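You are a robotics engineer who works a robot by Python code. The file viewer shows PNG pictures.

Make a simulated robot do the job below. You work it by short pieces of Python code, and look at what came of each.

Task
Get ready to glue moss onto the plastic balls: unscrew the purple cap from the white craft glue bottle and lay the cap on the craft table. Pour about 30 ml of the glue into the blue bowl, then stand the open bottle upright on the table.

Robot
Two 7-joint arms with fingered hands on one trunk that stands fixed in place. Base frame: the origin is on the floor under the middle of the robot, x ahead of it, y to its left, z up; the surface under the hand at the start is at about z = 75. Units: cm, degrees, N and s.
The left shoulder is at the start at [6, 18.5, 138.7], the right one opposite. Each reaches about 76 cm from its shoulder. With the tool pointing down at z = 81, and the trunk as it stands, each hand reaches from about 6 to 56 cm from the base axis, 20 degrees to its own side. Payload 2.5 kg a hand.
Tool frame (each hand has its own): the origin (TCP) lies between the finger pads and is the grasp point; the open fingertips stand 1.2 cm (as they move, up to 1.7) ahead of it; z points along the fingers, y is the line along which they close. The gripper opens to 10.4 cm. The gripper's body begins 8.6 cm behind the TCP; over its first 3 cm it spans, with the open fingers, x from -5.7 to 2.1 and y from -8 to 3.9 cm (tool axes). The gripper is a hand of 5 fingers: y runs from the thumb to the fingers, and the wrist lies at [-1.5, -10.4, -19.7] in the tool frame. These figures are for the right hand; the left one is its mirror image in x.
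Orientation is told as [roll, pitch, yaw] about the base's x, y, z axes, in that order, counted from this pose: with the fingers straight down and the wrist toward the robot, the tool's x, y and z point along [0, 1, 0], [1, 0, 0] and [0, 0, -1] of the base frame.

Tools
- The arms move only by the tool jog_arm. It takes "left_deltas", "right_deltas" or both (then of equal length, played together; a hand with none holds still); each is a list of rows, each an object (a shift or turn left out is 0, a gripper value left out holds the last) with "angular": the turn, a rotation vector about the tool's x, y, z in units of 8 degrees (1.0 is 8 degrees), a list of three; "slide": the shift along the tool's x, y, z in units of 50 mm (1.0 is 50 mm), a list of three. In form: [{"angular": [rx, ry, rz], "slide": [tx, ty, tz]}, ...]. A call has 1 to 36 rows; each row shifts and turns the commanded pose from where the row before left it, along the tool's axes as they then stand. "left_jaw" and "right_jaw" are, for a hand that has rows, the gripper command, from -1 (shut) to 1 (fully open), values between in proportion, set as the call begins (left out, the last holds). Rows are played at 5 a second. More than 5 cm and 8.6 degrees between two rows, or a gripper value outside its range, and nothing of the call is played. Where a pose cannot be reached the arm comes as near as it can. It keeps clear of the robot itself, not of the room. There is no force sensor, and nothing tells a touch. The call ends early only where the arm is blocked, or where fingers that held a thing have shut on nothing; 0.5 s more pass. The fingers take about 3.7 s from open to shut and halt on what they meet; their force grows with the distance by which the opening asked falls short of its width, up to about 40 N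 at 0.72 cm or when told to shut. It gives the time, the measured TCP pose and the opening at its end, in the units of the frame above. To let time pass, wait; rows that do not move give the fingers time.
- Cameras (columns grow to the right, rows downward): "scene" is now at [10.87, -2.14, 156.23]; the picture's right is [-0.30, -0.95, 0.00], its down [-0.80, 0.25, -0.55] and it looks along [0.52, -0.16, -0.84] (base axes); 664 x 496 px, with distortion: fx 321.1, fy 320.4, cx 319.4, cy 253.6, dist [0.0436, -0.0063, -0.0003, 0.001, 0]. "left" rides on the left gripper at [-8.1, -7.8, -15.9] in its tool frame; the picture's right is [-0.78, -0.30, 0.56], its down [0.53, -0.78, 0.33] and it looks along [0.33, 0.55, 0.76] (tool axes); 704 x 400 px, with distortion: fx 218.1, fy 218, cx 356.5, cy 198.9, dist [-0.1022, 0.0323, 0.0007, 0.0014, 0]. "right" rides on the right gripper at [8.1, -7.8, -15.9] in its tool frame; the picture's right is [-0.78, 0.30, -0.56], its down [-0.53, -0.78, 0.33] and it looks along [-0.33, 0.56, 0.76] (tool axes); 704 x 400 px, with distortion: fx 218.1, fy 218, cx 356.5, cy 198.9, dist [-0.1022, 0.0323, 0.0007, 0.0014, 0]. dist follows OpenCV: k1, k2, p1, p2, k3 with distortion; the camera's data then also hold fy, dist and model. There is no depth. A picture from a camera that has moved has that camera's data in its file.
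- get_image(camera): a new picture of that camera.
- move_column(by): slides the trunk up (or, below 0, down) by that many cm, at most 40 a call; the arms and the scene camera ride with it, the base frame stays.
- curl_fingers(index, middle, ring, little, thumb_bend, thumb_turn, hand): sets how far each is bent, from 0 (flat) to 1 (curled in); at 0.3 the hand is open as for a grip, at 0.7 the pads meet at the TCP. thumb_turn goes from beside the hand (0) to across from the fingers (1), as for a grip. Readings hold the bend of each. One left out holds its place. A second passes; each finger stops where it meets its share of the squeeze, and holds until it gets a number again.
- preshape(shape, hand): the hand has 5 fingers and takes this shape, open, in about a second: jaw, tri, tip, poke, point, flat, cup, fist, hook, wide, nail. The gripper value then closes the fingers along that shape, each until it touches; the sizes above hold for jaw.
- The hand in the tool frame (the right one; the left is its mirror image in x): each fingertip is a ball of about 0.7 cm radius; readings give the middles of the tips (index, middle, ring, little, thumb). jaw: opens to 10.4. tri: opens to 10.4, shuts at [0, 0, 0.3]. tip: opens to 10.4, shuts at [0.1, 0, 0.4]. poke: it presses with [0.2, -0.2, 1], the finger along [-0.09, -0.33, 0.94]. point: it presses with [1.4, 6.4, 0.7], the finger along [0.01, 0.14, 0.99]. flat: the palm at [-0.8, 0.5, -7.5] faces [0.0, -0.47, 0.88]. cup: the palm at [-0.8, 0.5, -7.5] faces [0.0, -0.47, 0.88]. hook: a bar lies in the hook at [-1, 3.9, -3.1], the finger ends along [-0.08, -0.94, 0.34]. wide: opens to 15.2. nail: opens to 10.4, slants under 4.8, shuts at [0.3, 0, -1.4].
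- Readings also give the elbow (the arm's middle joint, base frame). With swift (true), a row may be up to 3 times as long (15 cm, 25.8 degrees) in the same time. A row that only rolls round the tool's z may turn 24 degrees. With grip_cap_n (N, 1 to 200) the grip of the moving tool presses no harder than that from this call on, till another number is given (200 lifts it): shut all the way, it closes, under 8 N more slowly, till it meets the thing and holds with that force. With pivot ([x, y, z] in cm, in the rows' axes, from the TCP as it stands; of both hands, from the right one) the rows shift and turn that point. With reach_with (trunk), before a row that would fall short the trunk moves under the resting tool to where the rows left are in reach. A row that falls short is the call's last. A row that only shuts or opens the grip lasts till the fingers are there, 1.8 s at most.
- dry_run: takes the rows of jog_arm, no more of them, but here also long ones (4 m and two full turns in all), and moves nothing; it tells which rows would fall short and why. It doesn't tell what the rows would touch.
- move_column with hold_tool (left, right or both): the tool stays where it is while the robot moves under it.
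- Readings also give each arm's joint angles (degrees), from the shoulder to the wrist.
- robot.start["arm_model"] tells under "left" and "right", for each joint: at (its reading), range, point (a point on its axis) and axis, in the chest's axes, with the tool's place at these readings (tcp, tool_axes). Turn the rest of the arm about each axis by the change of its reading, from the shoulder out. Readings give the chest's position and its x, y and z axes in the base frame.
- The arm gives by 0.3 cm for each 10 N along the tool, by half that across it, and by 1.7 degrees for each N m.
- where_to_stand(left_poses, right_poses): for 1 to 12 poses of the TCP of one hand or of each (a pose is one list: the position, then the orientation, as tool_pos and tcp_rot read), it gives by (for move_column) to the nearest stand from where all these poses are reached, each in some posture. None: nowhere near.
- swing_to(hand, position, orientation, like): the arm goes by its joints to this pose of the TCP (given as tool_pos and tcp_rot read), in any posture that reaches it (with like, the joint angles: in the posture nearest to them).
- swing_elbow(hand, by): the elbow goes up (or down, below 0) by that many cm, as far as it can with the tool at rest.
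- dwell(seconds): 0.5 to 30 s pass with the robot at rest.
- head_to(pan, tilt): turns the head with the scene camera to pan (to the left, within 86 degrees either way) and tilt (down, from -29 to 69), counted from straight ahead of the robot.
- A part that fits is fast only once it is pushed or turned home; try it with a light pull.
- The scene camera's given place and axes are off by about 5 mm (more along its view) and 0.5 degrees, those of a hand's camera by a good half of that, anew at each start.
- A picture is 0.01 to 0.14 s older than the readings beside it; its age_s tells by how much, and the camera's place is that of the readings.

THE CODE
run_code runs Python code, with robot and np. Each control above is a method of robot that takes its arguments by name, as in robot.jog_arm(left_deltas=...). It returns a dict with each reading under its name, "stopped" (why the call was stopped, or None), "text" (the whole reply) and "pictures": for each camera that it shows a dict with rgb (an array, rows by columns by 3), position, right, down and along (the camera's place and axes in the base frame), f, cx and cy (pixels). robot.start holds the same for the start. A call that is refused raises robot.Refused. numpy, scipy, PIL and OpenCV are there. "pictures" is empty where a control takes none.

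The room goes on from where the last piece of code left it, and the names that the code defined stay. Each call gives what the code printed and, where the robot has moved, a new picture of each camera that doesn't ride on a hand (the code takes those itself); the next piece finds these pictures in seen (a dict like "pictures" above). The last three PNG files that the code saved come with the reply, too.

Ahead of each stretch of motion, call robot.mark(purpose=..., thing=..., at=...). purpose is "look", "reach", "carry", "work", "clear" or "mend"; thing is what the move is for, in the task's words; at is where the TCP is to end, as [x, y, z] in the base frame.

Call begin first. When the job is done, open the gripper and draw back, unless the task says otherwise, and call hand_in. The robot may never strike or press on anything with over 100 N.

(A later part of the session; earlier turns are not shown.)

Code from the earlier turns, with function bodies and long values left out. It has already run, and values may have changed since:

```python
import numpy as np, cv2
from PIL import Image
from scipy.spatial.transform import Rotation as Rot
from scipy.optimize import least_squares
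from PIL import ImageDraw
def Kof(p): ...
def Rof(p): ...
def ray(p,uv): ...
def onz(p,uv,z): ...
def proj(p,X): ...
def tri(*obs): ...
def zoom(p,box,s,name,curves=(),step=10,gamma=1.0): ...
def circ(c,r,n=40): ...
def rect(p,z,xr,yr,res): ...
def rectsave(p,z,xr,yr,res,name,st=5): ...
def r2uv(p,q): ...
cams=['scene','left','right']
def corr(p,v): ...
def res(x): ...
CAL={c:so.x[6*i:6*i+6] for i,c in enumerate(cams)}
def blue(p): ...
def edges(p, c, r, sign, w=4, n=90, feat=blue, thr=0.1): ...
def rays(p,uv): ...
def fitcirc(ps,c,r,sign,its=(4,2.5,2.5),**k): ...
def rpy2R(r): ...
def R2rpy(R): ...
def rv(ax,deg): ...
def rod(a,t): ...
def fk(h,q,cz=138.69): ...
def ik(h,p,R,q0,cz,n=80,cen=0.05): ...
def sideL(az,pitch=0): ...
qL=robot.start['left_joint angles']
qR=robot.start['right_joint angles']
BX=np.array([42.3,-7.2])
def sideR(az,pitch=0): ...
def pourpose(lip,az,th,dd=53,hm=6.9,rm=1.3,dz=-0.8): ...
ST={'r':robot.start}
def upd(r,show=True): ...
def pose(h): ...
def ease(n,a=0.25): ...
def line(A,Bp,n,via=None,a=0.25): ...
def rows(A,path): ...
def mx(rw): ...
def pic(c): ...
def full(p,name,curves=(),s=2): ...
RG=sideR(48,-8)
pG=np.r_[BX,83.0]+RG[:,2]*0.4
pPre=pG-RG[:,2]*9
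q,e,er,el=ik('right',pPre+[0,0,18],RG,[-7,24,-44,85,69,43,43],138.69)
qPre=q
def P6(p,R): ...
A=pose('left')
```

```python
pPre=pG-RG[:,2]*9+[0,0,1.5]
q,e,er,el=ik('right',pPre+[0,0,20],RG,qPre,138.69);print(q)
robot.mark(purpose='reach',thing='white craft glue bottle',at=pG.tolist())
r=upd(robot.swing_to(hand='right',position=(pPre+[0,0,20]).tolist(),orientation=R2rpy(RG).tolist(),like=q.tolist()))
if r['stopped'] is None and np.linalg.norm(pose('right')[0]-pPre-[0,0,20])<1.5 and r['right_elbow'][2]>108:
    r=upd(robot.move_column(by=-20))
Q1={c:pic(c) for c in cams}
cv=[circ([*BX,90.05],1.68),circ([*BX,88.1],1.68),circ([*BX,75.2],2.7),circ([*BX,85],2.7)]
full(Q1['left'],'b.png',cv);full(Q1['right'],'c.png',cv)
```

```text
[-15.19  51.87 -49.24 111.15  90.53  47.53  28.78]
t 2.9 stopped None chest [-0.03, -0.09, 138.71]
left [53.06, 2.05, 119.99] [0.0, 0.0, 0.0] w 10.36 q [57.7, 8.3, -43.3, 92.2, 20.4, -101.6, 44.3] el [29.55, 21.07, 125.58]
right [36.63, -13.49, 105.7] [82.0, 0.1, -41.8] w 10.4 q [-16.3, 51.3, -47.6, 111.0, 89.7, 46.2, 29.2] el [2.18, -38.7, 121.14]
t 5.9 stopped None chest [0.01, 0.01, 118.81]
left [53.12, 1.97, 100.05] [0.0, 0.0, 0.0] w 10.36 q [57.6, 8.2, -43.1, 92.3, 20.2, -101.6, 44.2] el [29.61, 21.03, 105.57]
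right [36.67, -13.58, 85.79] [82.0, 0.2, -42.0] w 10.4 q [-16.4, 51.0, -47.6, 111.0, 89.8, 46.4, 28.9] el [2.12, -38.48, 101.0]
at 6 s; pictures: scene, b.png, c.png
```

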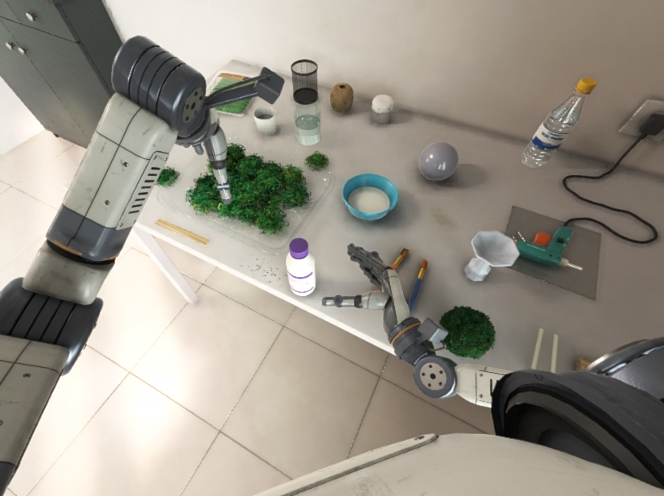

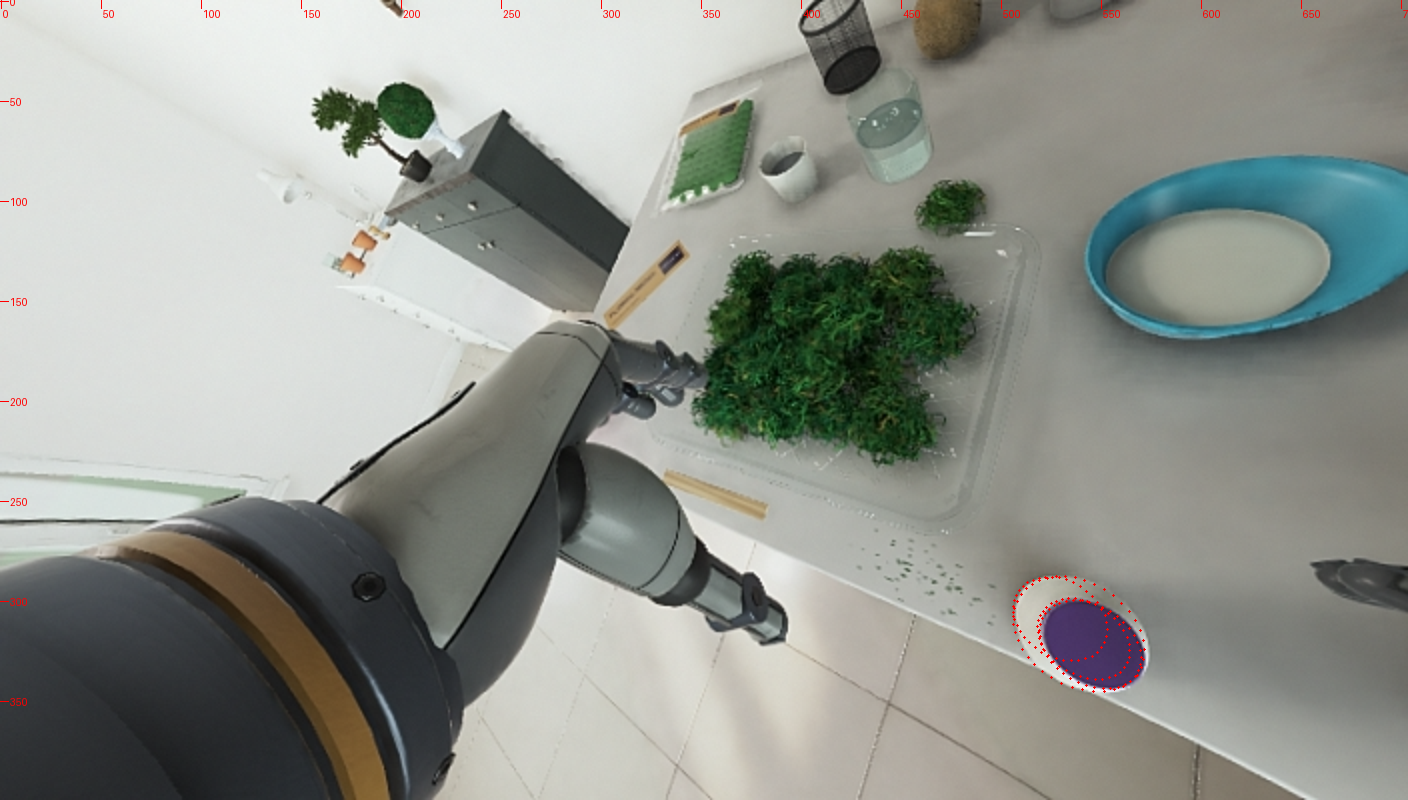

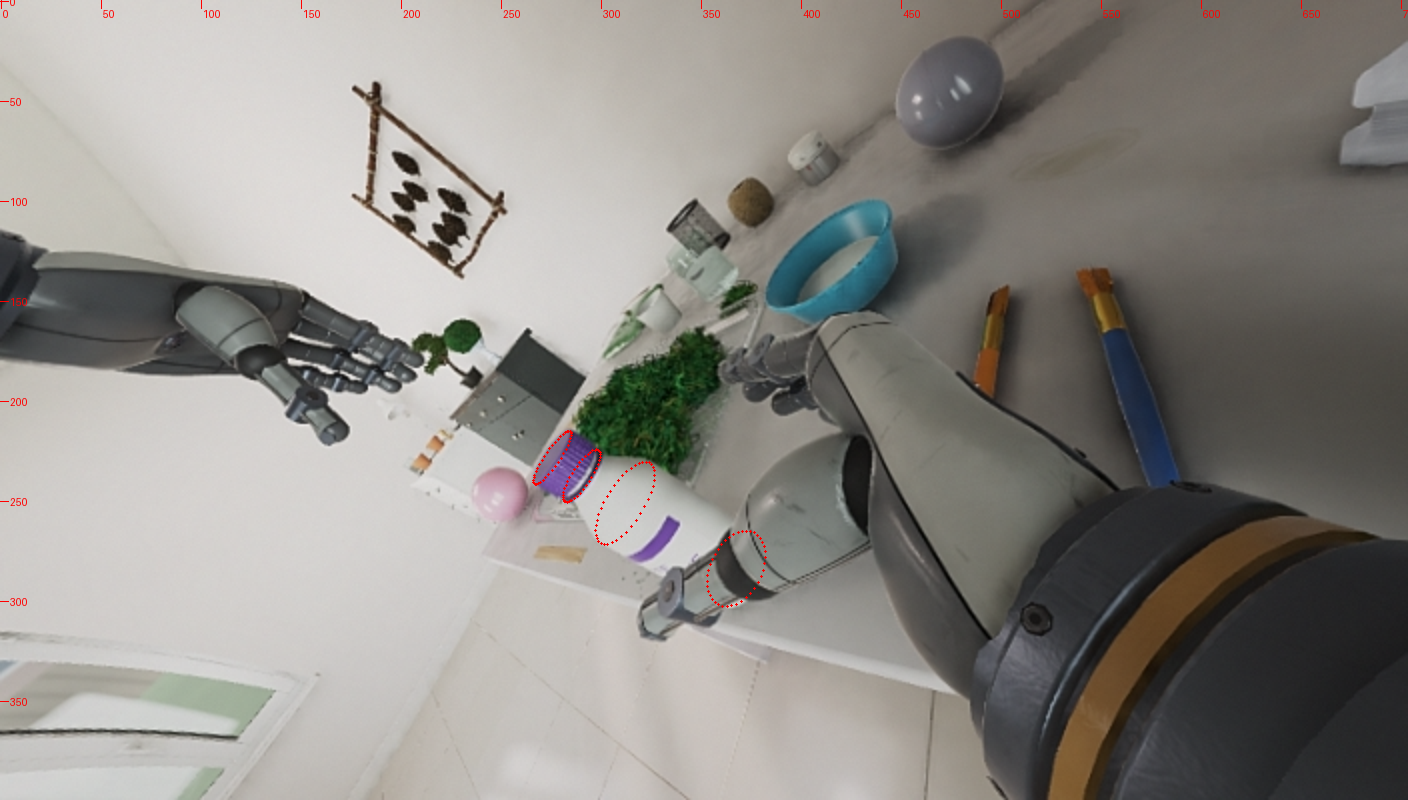

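```python
def tips(h):
    p,R=pose(h); return p+np.array(ST['r'][h+'_fingertips'])@R.T
zoom(Q1['scene'],(275,225,435,350),7,'a.png',cv+[tips('right')])
# side view of the bottle, rectified on a vertical plane through its axis
def sideview(p,c,name,u=(0,0,1),hr=(-6,6),vr=(-1,17),res=0.02):
    c=np.array(c,float);u=np.array(u,float);v=c-p['position'];h=np.cross(v,u);h/=np.linalg.norm(h)
    a=np.arange(vr[1],vr[0],-res);b=np.arange(hr[0],hr[1],res)
    G=c+a[:,None,None]*u+b[None,:,None]*h
    uv=proj(p,G.reshape(-1,3)).reshape(len(a),len(b),2).astype(np.float32)
    im=Image.fromarray(cv2.remap(p['rgb'],uv[...,0],uv[...,1],cv2.INTER_CUBIC));d=ImageDraw.Draw(im)
    for z in range(vr[0],vr[1]+1):
        d.text((2,(vr[1]-z)/res),str(z),fill='red')
        for y in range(hr[0],hr[1]+1):
            x_,y_=(y-hr[0])/res,(vr[1]-z)/res; d.line([x_-3,y_,x_+3,y_],fill='red' if y else 'blue');d.line([x_,y_-3,x_,y_+3],fill='red' if y else 'blue')
    im.save(name)
sideview(Q1['right'],[*BX,75],'b.png')
zoom(Q1['left'],(495,275,585,355),11,'c.png',cv)
```

```text
at 6 s; pictures: a.png, b.png, c.png
```

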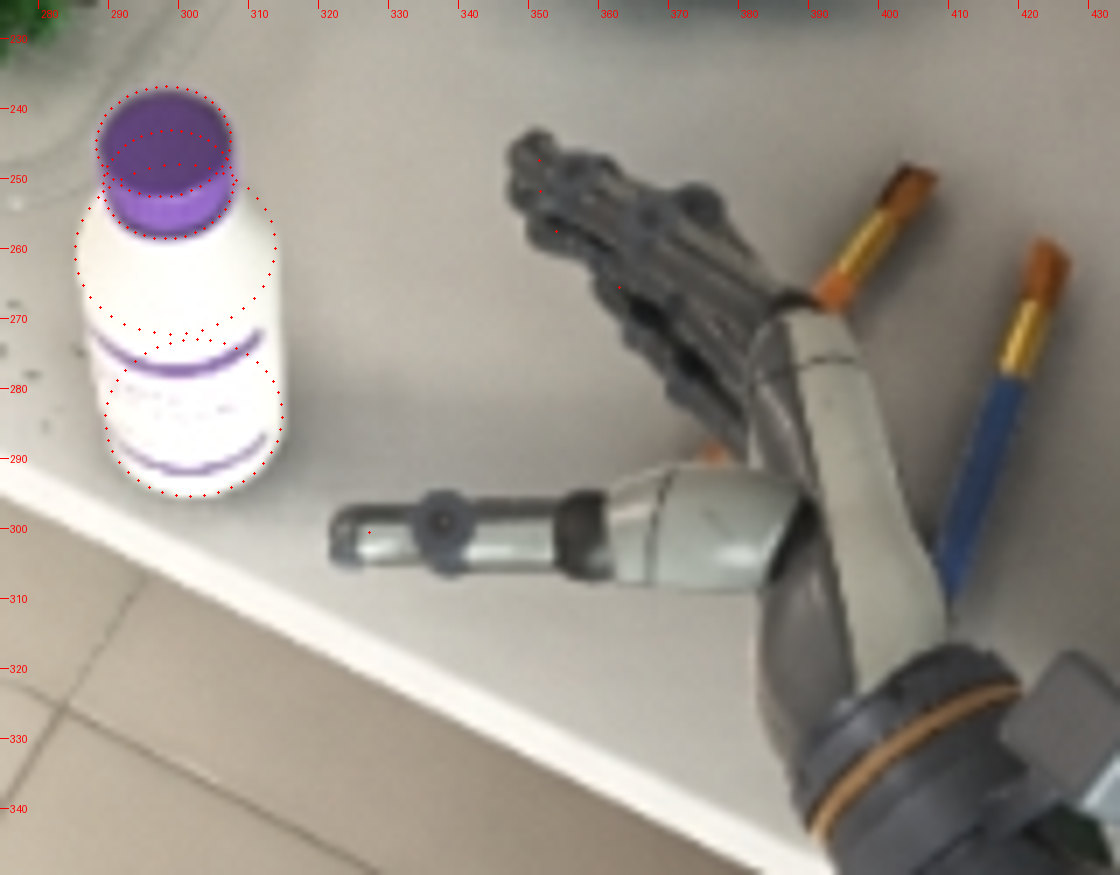

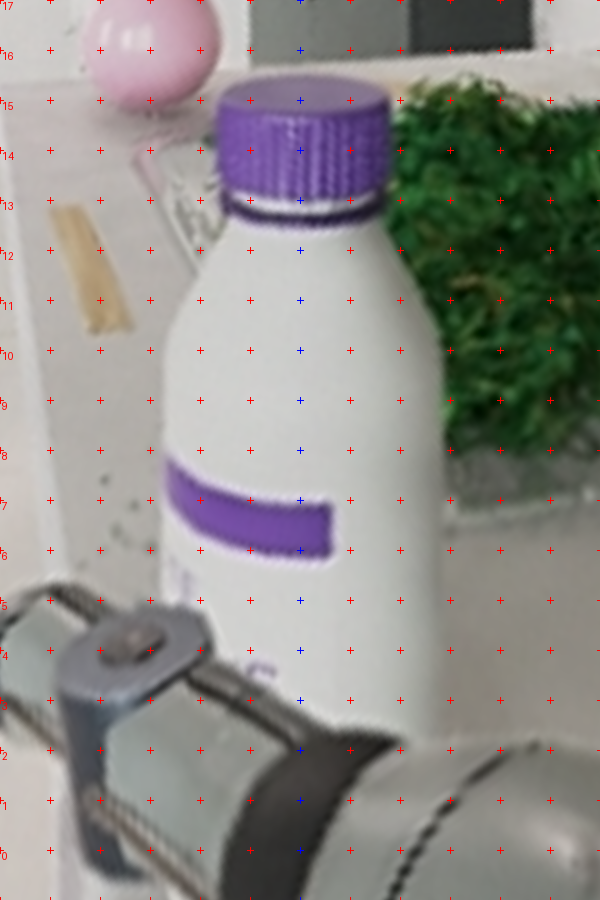

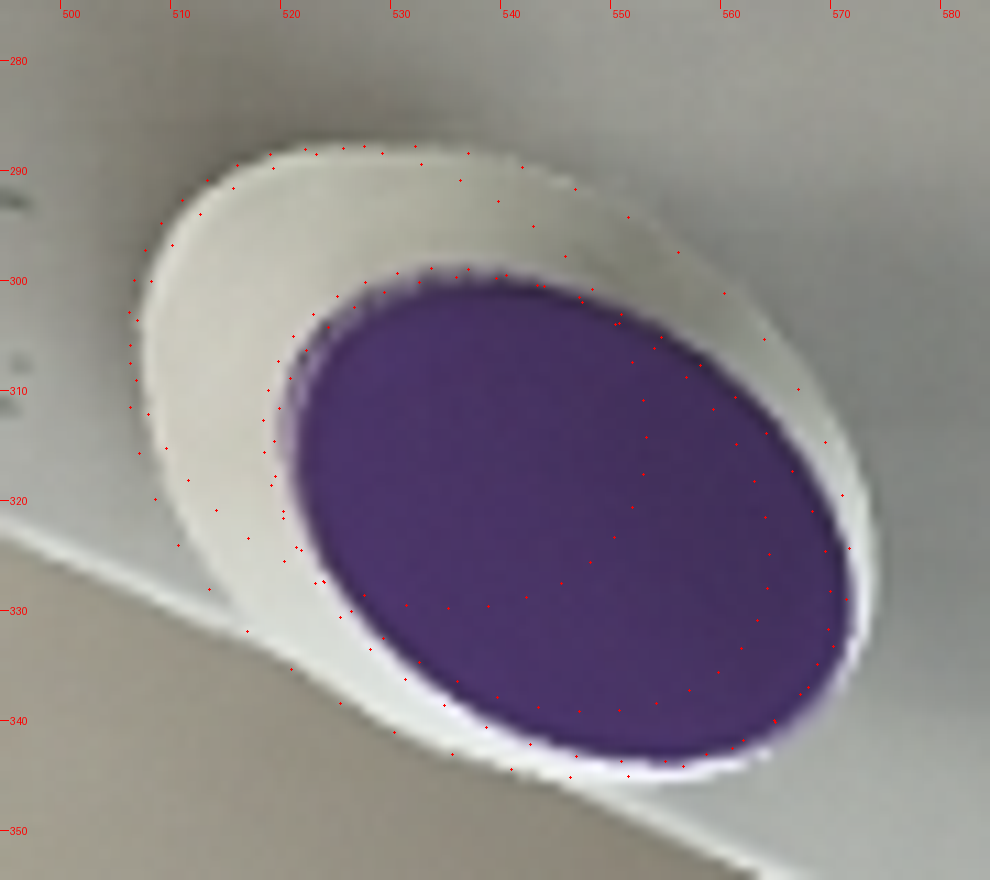

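```python
BX=np.array([42.32,-7.25]); pG=np.r_[BX,83.1]+RG[:,2]*0.7
robot.mark(purpose='reach',thing='white craft glue bottle and its purple cap',at=pG.tolist())
r=upd(robot.preshape(shape='tri',hand='left'),False)
CMD={h:pose(h) for h in ('left','right')}
def go(left=None,right=None,show=True,**k):
    n=max(len(left or []),len(right or []));a={}
    for h,pa in (('left',left),('right',right)):
        if pa: a[h+'_deltas']=rows(CMD[h],list(pa)+[pa[-1]]*(n-len(pa)))
    r=upd(robot.jog_arm(**a,**k),show)
    for h,pa in (('left',left),('right',right)):
        if pa:
            CMD[h]=pa[-1]; p,R=pose(h)
            if show: print(h,'err',p-pa[-1][0],np.degrees(Rot.from_matrix(R@pa[-1][1].T).as_rotvec()),'tips',r[h+'_fingertips'],r[h+'_bend'])
    if r['stopped']: print('STOPPED',r['text'])
    return r
pl=line(CMD['left'],(np.r_[BX,94.5],rpy2R([0,0,-130])),22)
pr=line(CMD['right'],(pG,RG),10)
print(mx(rows(CMD['left'],pl)),mx(rows(CMD['right'],pr)))
d=robot.dry_run(left_deltas=rows(CMD['left'],pl),right_deltas=rows(CMD['right'],pr+[pr[-1]]*12));print(d['text'])
if d['text'].startswith('every row'):
    r=go(pl,pr,left_jaw=0.15,right_jaw=0.6)
Q2={c:pic(c) for c in cams}
cv=[circ([*BX,90.1],1.68),circ([*BX,88.4],1.68),circ([*BX,75.2],2.7),circ([*BX,85],2.7)]
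zoom(Q2['scene'],(240,190,400,330),7,'a.png',cv)
full(Q2['left'],'b.png',cv);full(Q2['right'],'c.png',cv)
```

```text
(np.float64(0.9228593725414578), np.float64(7.884848484848519)) (np.float64(1.2781479666709732), np.float64(0.02666666666666721))
every row is in reach
left fingertips at the last pose, as now bent (base frame): [[37.9, -11.2, 94.2], [39.2, -12.3, 94.1], [44.7, -8.2, 99.6], [45.7, -8.9, 100.2], [46.1, -2.7, 94.3]]
right fingertips at the last pose, as now bent (base frame): [[47.3, -10.3, 83.5], [47.3, -10.5, 81.8], [46.9, -11.0, 80.1], [45.3, -12.4, 78.9], [38.5, -2.6, 82.8]]
t 11.7 stopped None chest [-0.05, -0.05, 118.63]
left [42.26, -7.23, 94.51] [0.1, -0.1, -130.2] w 5.95 q [68.1, 1.3, -57.7, 58.9, 91.0, -96.3, -76.8] el [31.5, 17.18, 109.61]
right [42.67, -6.65, 82.91] [82.0, 0.2, -42.0] w 8.55 q [-4.0, 32.5, -49.9, 97.0, 92.8, 39.5, 19.8] el [5.61, -31.79, 95.24]
left err [-0.06  0.02  0.01] [-0.14 -0.01 -0.2 ] tips [[-0.85, 3.71, 0.43], [0.87, 3.71, 0.46], [2.48, -0.69, -5.63], [3.64, -0.77, -6.11], [-0.06, -3.77, 0.3]] [0.47, 0.47, 0.95, 0.96, 0.47, 1.0]
right err [-0.11  0.08 -0.09] [0.13 0.15 0.  ] tips [[0.66, 4.88, 0.32], [-1.09, 4.91, 0.39], [-2.71, 5.02, -0.07], [-4.3, 4.88, -1.5], [0.02, -4.97, 0.3]] [0.38, 0.38, 0.38, 0.38, 0.37, 0.98]
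at 12 s; pictures: scene, a.png, b.png, c.png
```

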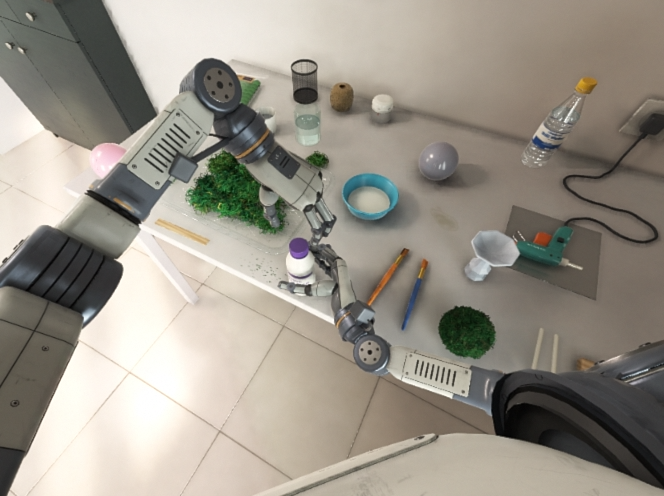

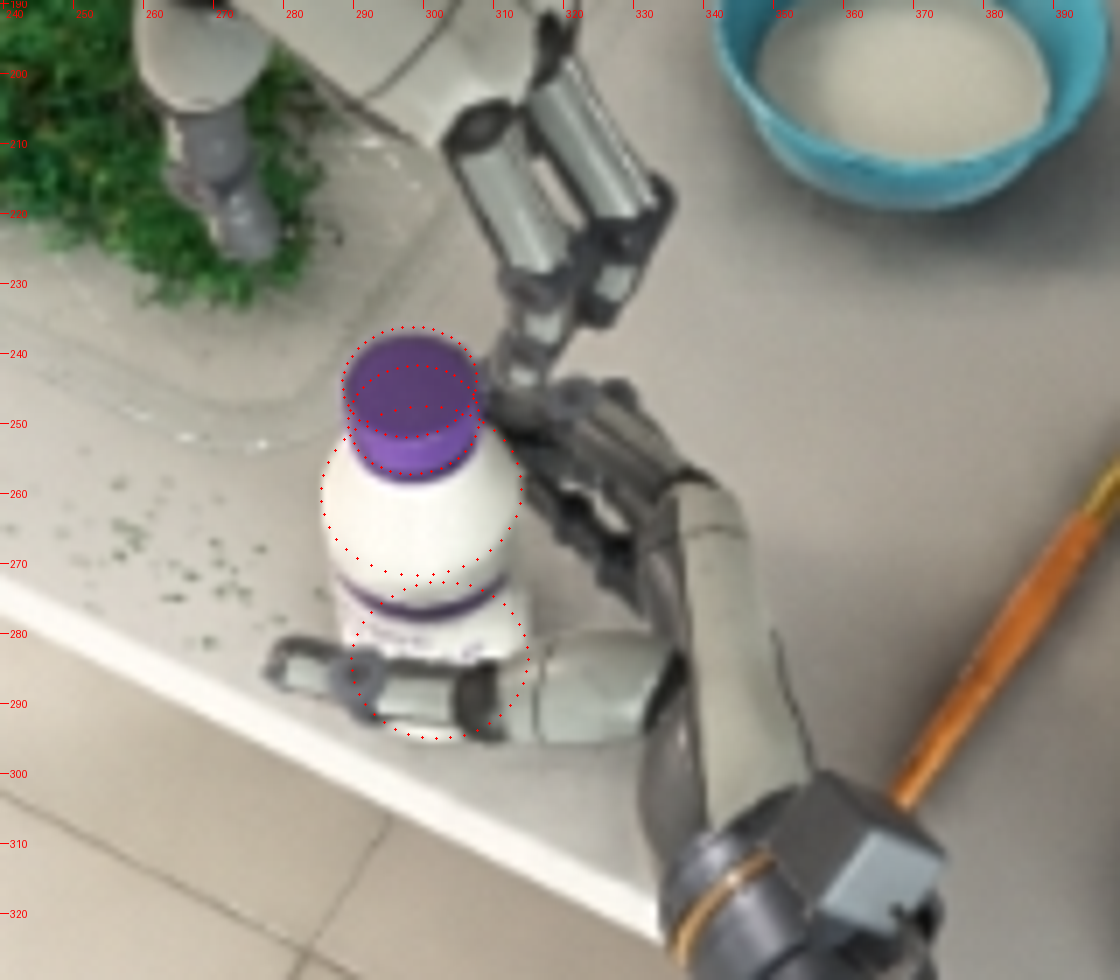

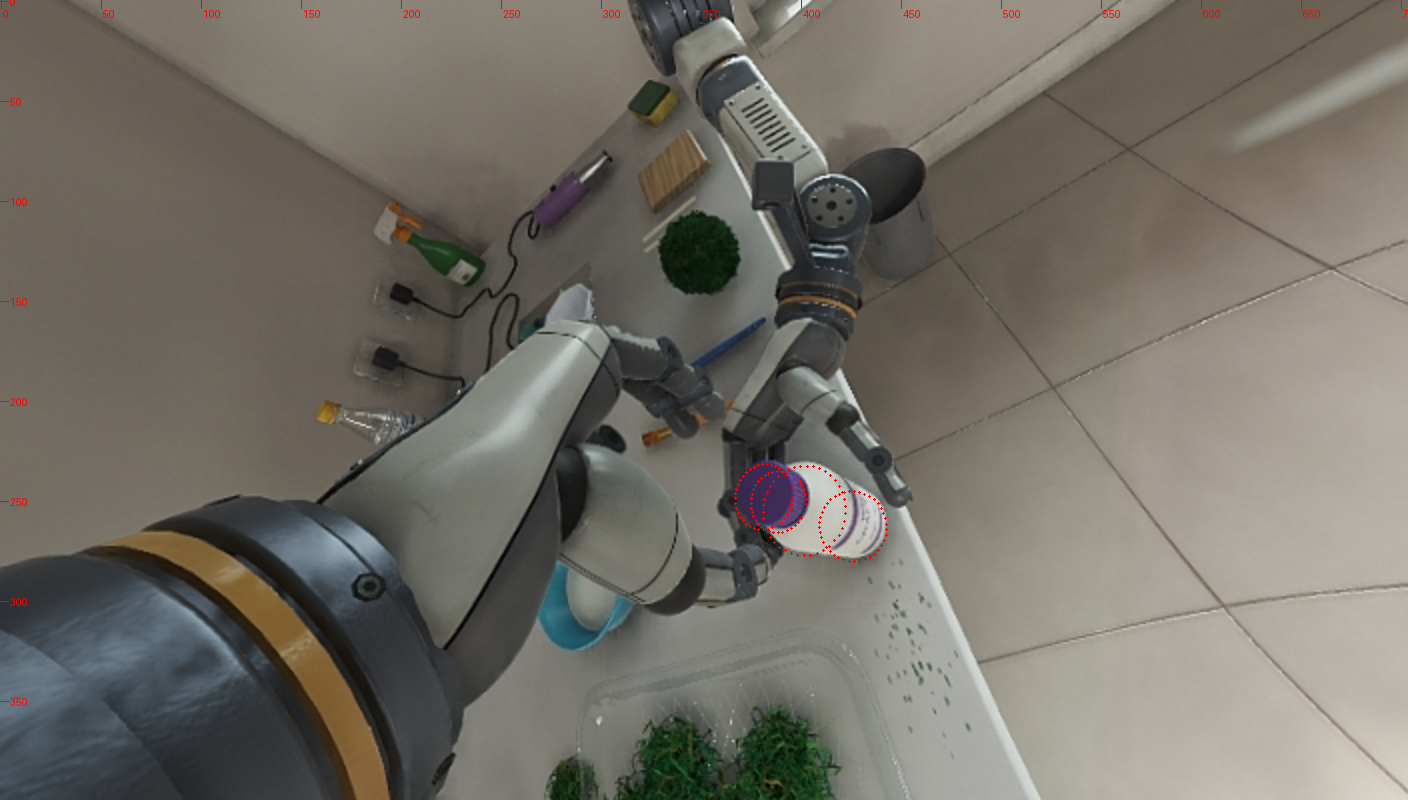

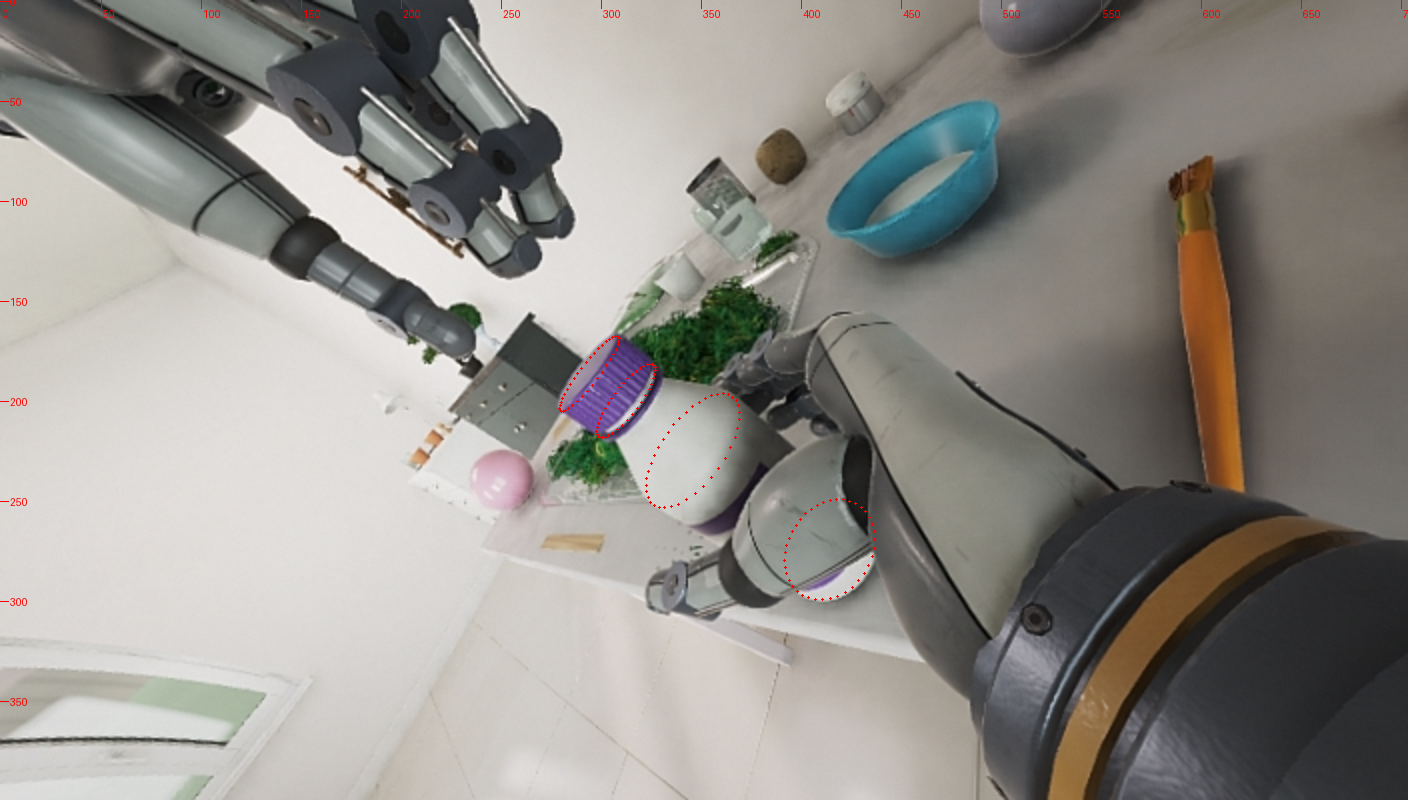

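```python
robot.mark(purpose='reach',thing='white craft glue bottle',at=pG.tolist())
r=go(right=[CMD['right']],right_jaw=-1)
Q3={c:pic(c) for c in cams}
zoom(Q3['scene'],(240,190,400,330),7,'a.png',cv)
zoom(Q3['left'],(330,180,470,300),8,'b.png',cv);zoom(Q3['right'],(260,140,460,320),6,'c.png',cv)
```

```text
t 14.8 stopped None chest [-0.04, -0.05, 118.62]
left [42.26, -7.26, 94.5] [0.1, -0.1, -130.2] w 5.95 q [68.0, 1.3, -57.6, 58.9, 91.0, -96.3, -76.7] el [31.5, 17.18, 109.61]
right [42.47, -6.47, 82.86] [82.0, -0.2, -42.0] w 3.15 q [-4.1, 32.5, -50.0, 96.9, 92.4, 39.7, 19.9] el [5.61, -31.79, 95.24]
right err [-0.31  0.26 -0.14] [-0.13 -0.15  0.  ] tips [[0.97, 1.57, 0.2], [-1.05, 1.92, 0.32], [-2.74, 2.3, -0.08], [-4.19, 2.5, -1.34], [0.47, -2.4, 0.18]] [0.65, 0.62, 0.58, 0.58, 0.55, 0.99]
at 15 s; pictures: scene, a.png, b.png, c.png
```

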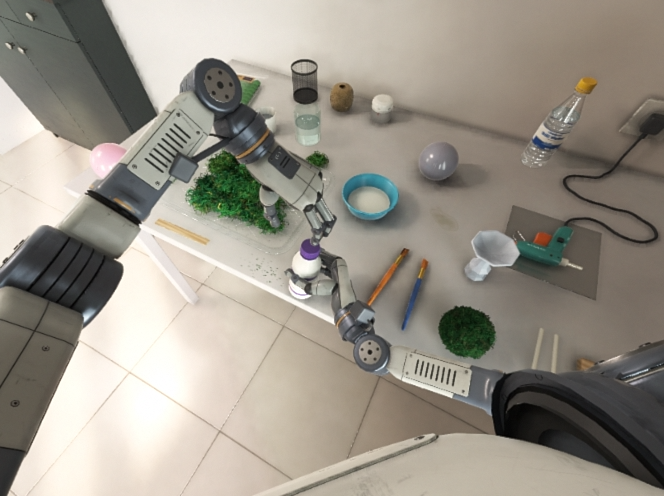

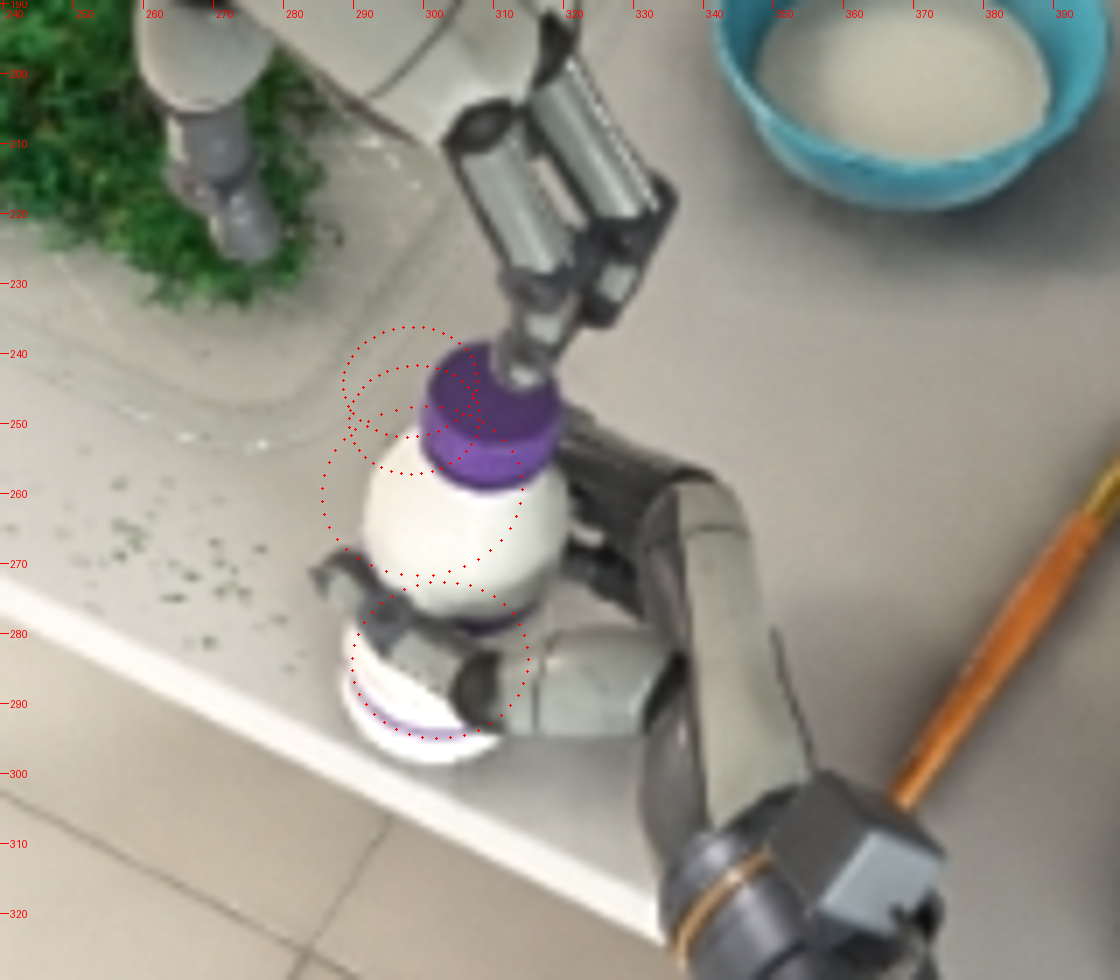

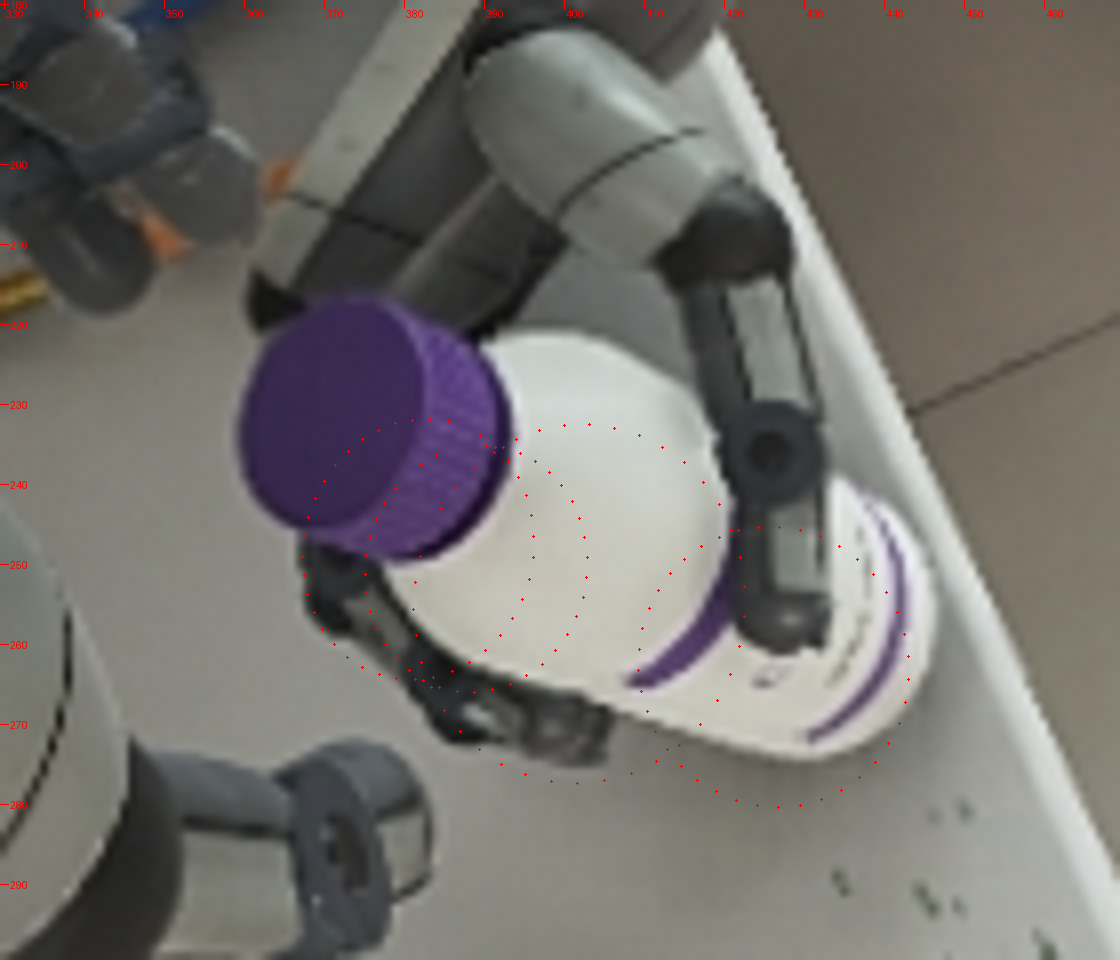

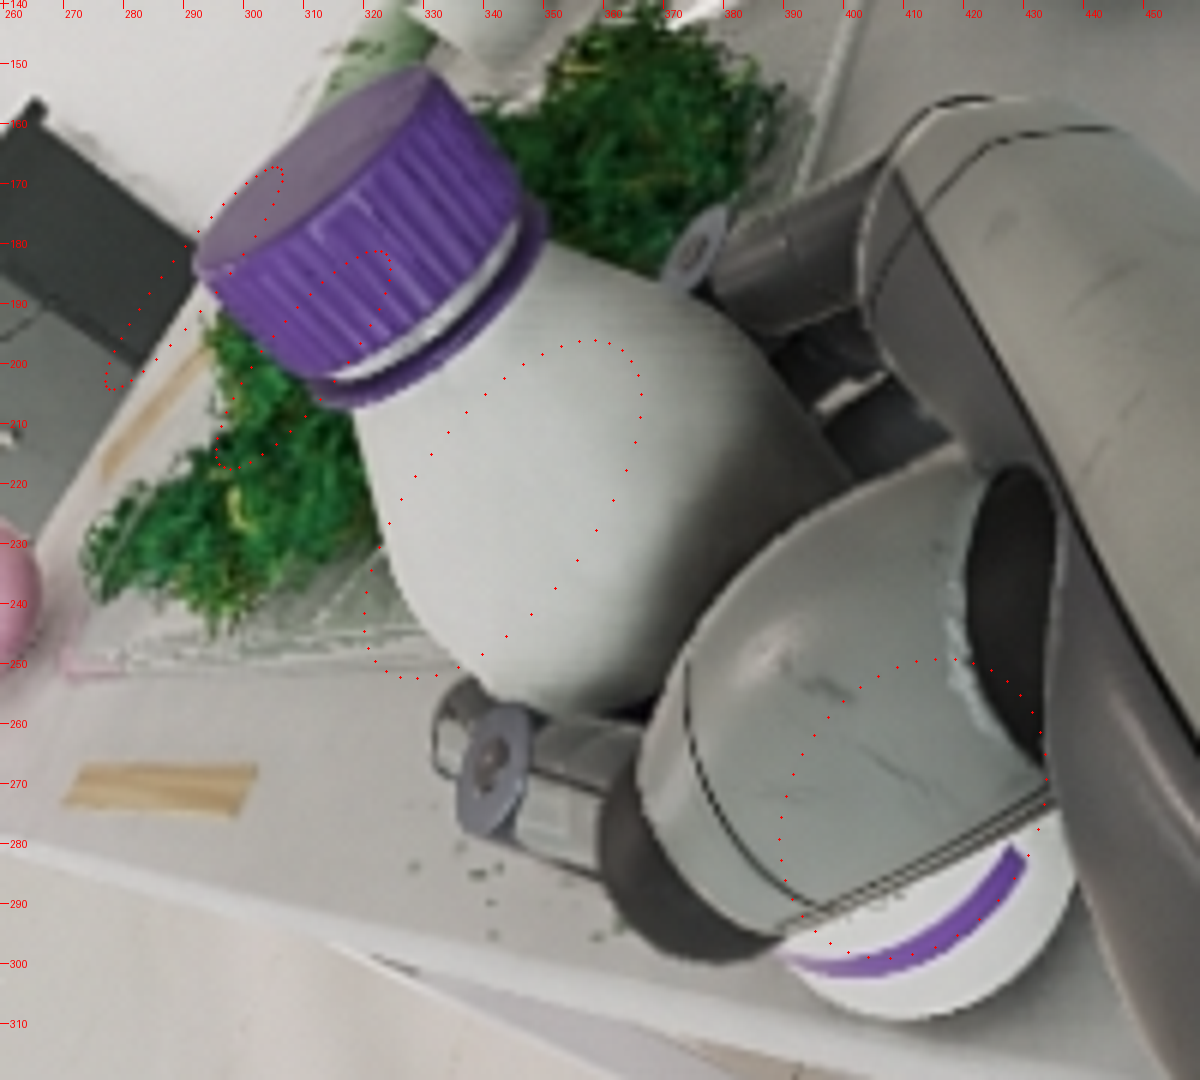

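```python
PROF_B=np.array([(0,0),(2.45,0),(2.65,.12),(2.72,.4),(2.72,9.8),(2.62,10.4),(2.35,11.0),(1.55,12.7),(1.5,13.0),(0,13.0)])
PROF_C=np.array([(0,13.4),(1.7,13.4),(1.7,15.0),(1.62,15.1),(0,15.1)])
def sdf(prof,r,h):
    Pq=np.stack([r,h],-1); best=np.full(r.shape,1e9); ins=np.zeros(r.shape,bool)
    for a,b in zip(prof[:-1],prof[1:]):
        t=np.clip(((Pq-a)@(b-a))/((b-a)@(b-a)),0,1); best=np.minimum(best,np.linalg.norm(Pq-a-t[...,None]*(b-a),axis=-1))
    ins=(h>prof[0,1])&(h<prof[-1,1])&(r<np.interp(h,prof[1:-1,1],prof[1:-1,0]))
    return np.where(ins,-best,best)
def sil(p,uv,prof,c,u):
    o,d=rays(p,uv); t0=d@(c+u*prof[:,1].mean()-o); t=t0[:,None]+np.linspace(-9,9,721)
    X=o+t[...,None]*d[:,None]-c; h=X@u; r=np.linalg.norm(X-h[...,None]*u,axis=-1)
    return sdf(prof,r,h).min(1)
def zp(pts,org,s): return np.array(pts)/s+np.array(org)-.5
def frame(u):
    a=np.cross(u,[1,0,0] if abs(u[0])<.9 else [0,1,0]);a/=np.linalg.norm(a);return a,np.cross(u,a)
def fitbottle(obs,c,u):
    a,b=frame(u)
    def un(x): v=u+a*x[3]+b*x[4]; return c+x[:3],v/np.linalg.norm(v)
    s=least_squares(lambda x:np.concatenate([sil(p,uv,pr,*un(x)) for p,uv,pr in obs]),np.zeros(5),loss='soft_l1',f_scale=.08)
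    print('fit rms',np.sqrt(np.mean(s.fun**2)).round(3)); return un(s.x)
def ring(c,u,h,r,n=40):
    a,b=frame(u);t=np.linspace(0,2*np.pi,n,endpoint=False);return c+u*h+r*(np.cos(t)[:,None]*a+np.sin(t)[:,None]*b)
def bcv(c,u): return [ring(c,u,15.1,1.66),ring(c,u,13.4,1.7),ring(c,u,9.8,2.72),ring(c,u,.2,2.68)]
obs=[(Q3['right'],zp([(196,265),(230,205),(300,138),(370,85),(425,67),(480,130),(515,180),(250,328),(295,372)],(260,140),6),PROF_C),
(Q3['right'],zp([(360,440),(380,540),(410,620),(600,257),(700,298),(780,365),(840,455),(810,975),(900,1020),(1000,990),(1060,915)],(260,140),6),PROF_B),
(Q3['left'],zp([(238,440),(265,358),(345,294),(250,485),(300,528),(440,318),(350,548)],(330,180),8),PROF_C),
(Q3['left'],zp([(560,330),(640,355),(400,612),(450,662),(650,722),(750,752),(820,760),(900,715),(936,610),(900,515),(845,480)],(330,180),8),PROF_B),
(Q3['scene'],zp([(425,395),(450,352),(490,341),(559,400),(421,430),(559,440)],(240,190),7),PROF_C),
(Q3['scene'],zp([(364,530),(385,462),(570,525),(342,690),(370,740),(435,764),(485,748)],(240,190),7),PROF_B)]
bc,bu=fitbottle(obs,np.r_[BX,75.],np.array([0,0,1.]))
p,R=pose('right');print(bc,bu.round(3).tolist(),np.degrees(np.arccos(bu[2])),'in tool',R.T@(bc+8*bu-p),R.T@bu,'lowest',ring(bc,bu,0,2.5)[:,2].min())
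cv=bcv(bc,bu)
zoom(Q3['scene'],(240,190,400,330),7,'a.png',cv)
zoom(Q3['left'],(330,180,470,300),8,'b.png',cv);zoom(Q3['right'],(260,140,460,320),6,'c.png',cv)
for t in tips('right'):
    v=t-bc;print('tip h',v@bu,'r',np.linalg.norm(v-(v@bu)*bu))
```

```text
fit rms 0.124
[41.23 -6.84 75.27] [-0.001, -0.166, 0.986] 9.582969197836627 in tool [-0.    0.21 -2.12] [ 0.96  0.11 -0.26] lowest 74.8504457653001
tip h 8.481072690976161 r 2.819497709271213
tip h 6.553073043003069 r 2.8087144223700142
tip h 5.0802898984975515 r 2.739871476682454
tip h 4.04102880877426 r 2.7781866429995166
tip h 7.55422789144466 r 3.4857409286311567
at 15 s; pictures: a.png, b.png, c.png
```

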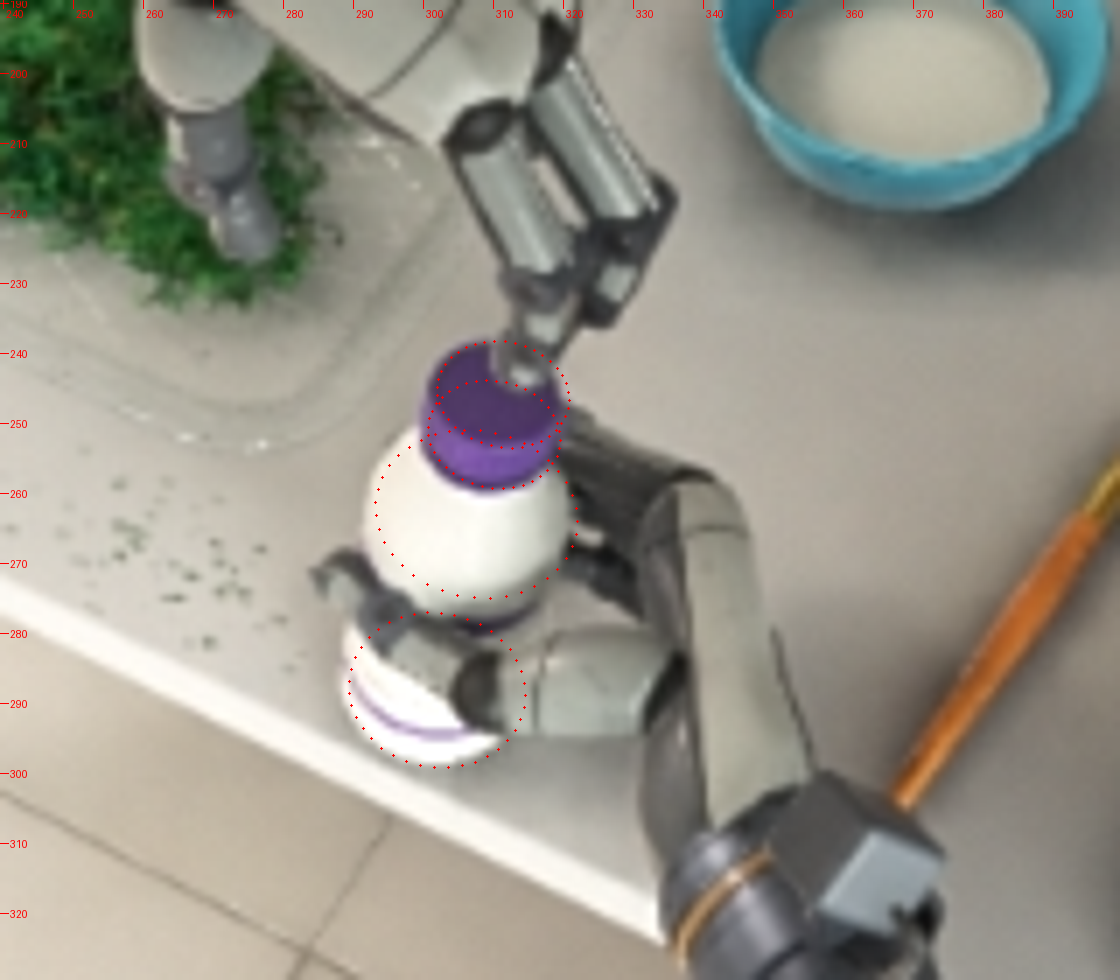

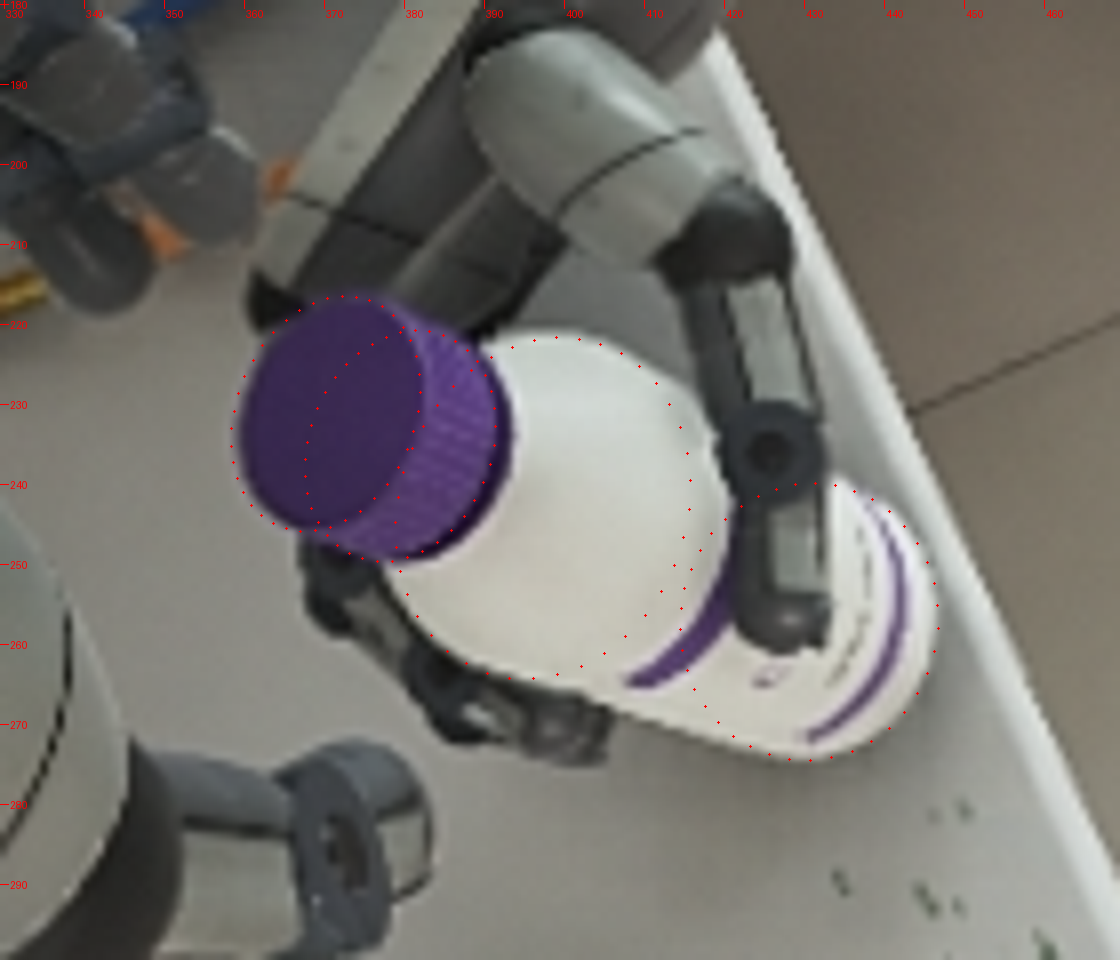

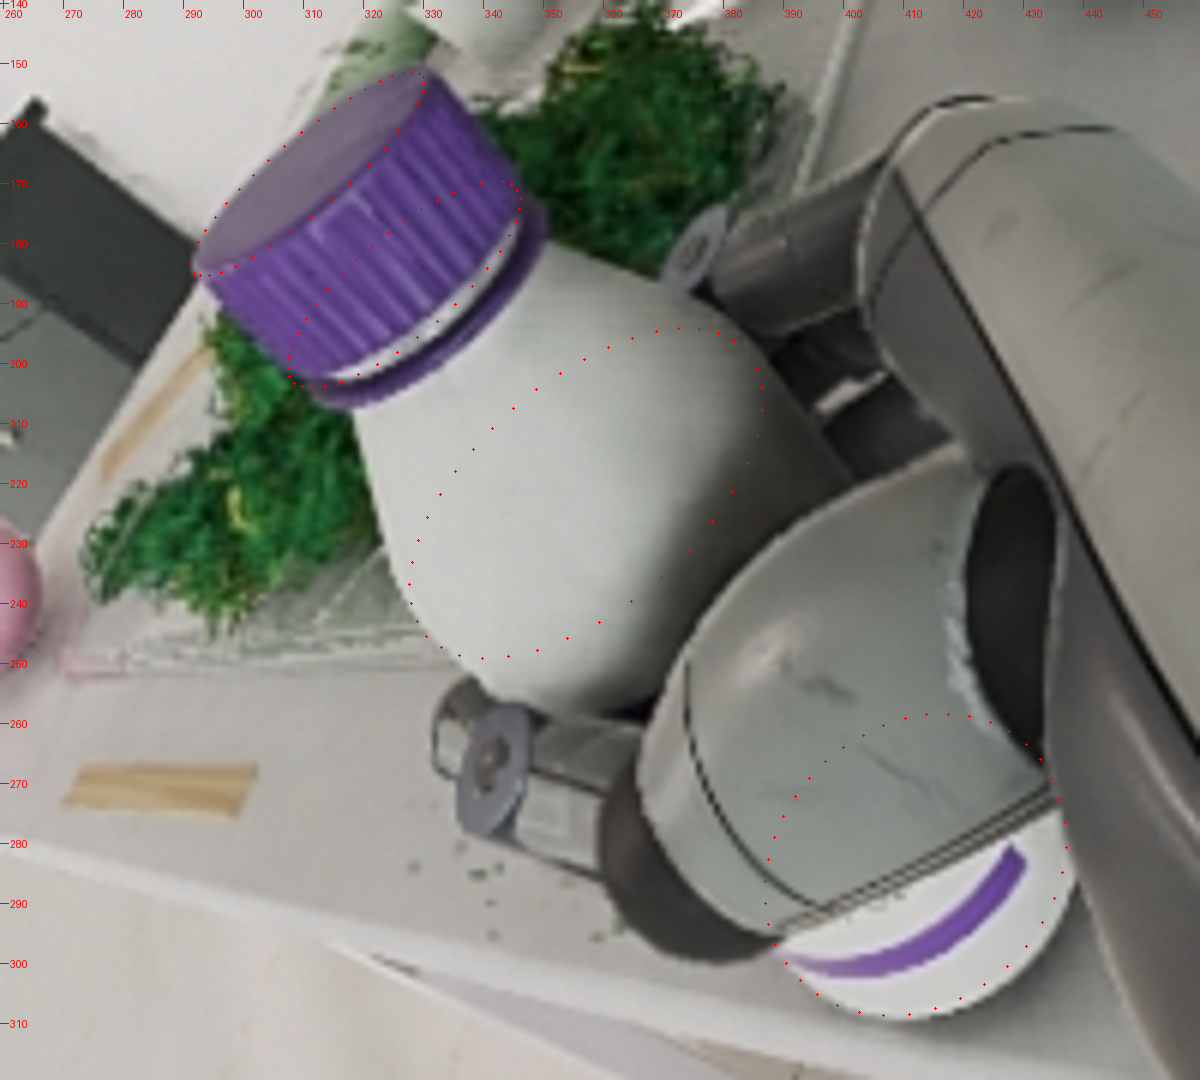

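```python
print(Q2['right']['position'],Q3['right']['position'],fk('right',ST['r']['right_joint angles'],118.65)[0])
def align(a,b):
    v=np.cross(a,b);n=np.linalg.norm(v); return np.eye(3) if n<1e-9 else rod(v/n,np.arctan2(n,a@b))
Z=np.array([0,0,1.])
D=align(bu,Z); p,R=CMD['right']
T=(np.r_[BX,74.88]+D@(p-bc),D@R); print(T[0],R2rpy(T[1]))
pr=line(CMD['right'],T,7,via=(p+T[0])/2+[0,0,0.8])
robot.mark(purpose='carry',thing='white craft glue bottle',at=T[0].tolist())
r=go(right=pr)
Q4={c:pic(c) for c in cams}
bc4,bu4=np.r_[BX,74.9],Z
cv=bcv(bc4,bu4)
zoom(Q4['scene'],(240,190,400,330),7,'a.png',cv)
zoom(Q4['left'],(330,180,470,300),8,'b.png',cv);zoom(Q4['right'],(260,140,460,320),6,'c.png',cv)
```

```text
[ 27.18 -12.08  93.26] [ 26.98 -12.18  93.12] [42.57 -6.58 82.85]
[43.88 -5.86 82.49] [ 74.81  -6.35 -41.6 ]
t 16.5 stopped None chest [-0.09, -0.04, 118.64]
left [42.23, -7.25, 94.54] [0.1, -0.1, -130.2] w 5.95 q [68.0, 1.2, -57.6, 58.9, 91.0, -96.3, -76.8] el [31.5, 17.18, 109.61]
right [43.74, -5.76, 82.59] [74.9, -6.5, -41.7] w 2.86 q [-2.9, 30.2, -48.7, 97.5, 99.0, 38.6, 3.4] el [6.12, -30.83, 94.67]
right err [-0.14  0.1   0.1 ] [-0.03 -0.17 -0.09] tips [[0.9, 1.67, 0.22], [-1.15, 1.37, 0.28], [-2.55, 2.11, 0.03], [-4.18, 2.65, -1.29], [0.15, -2.2, 0.07]] [0.65, 0.66, 0.6, 0.58, 0.58, 1.0]
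at 17 s; pictures: scene, a.png, b.png, c.png
```

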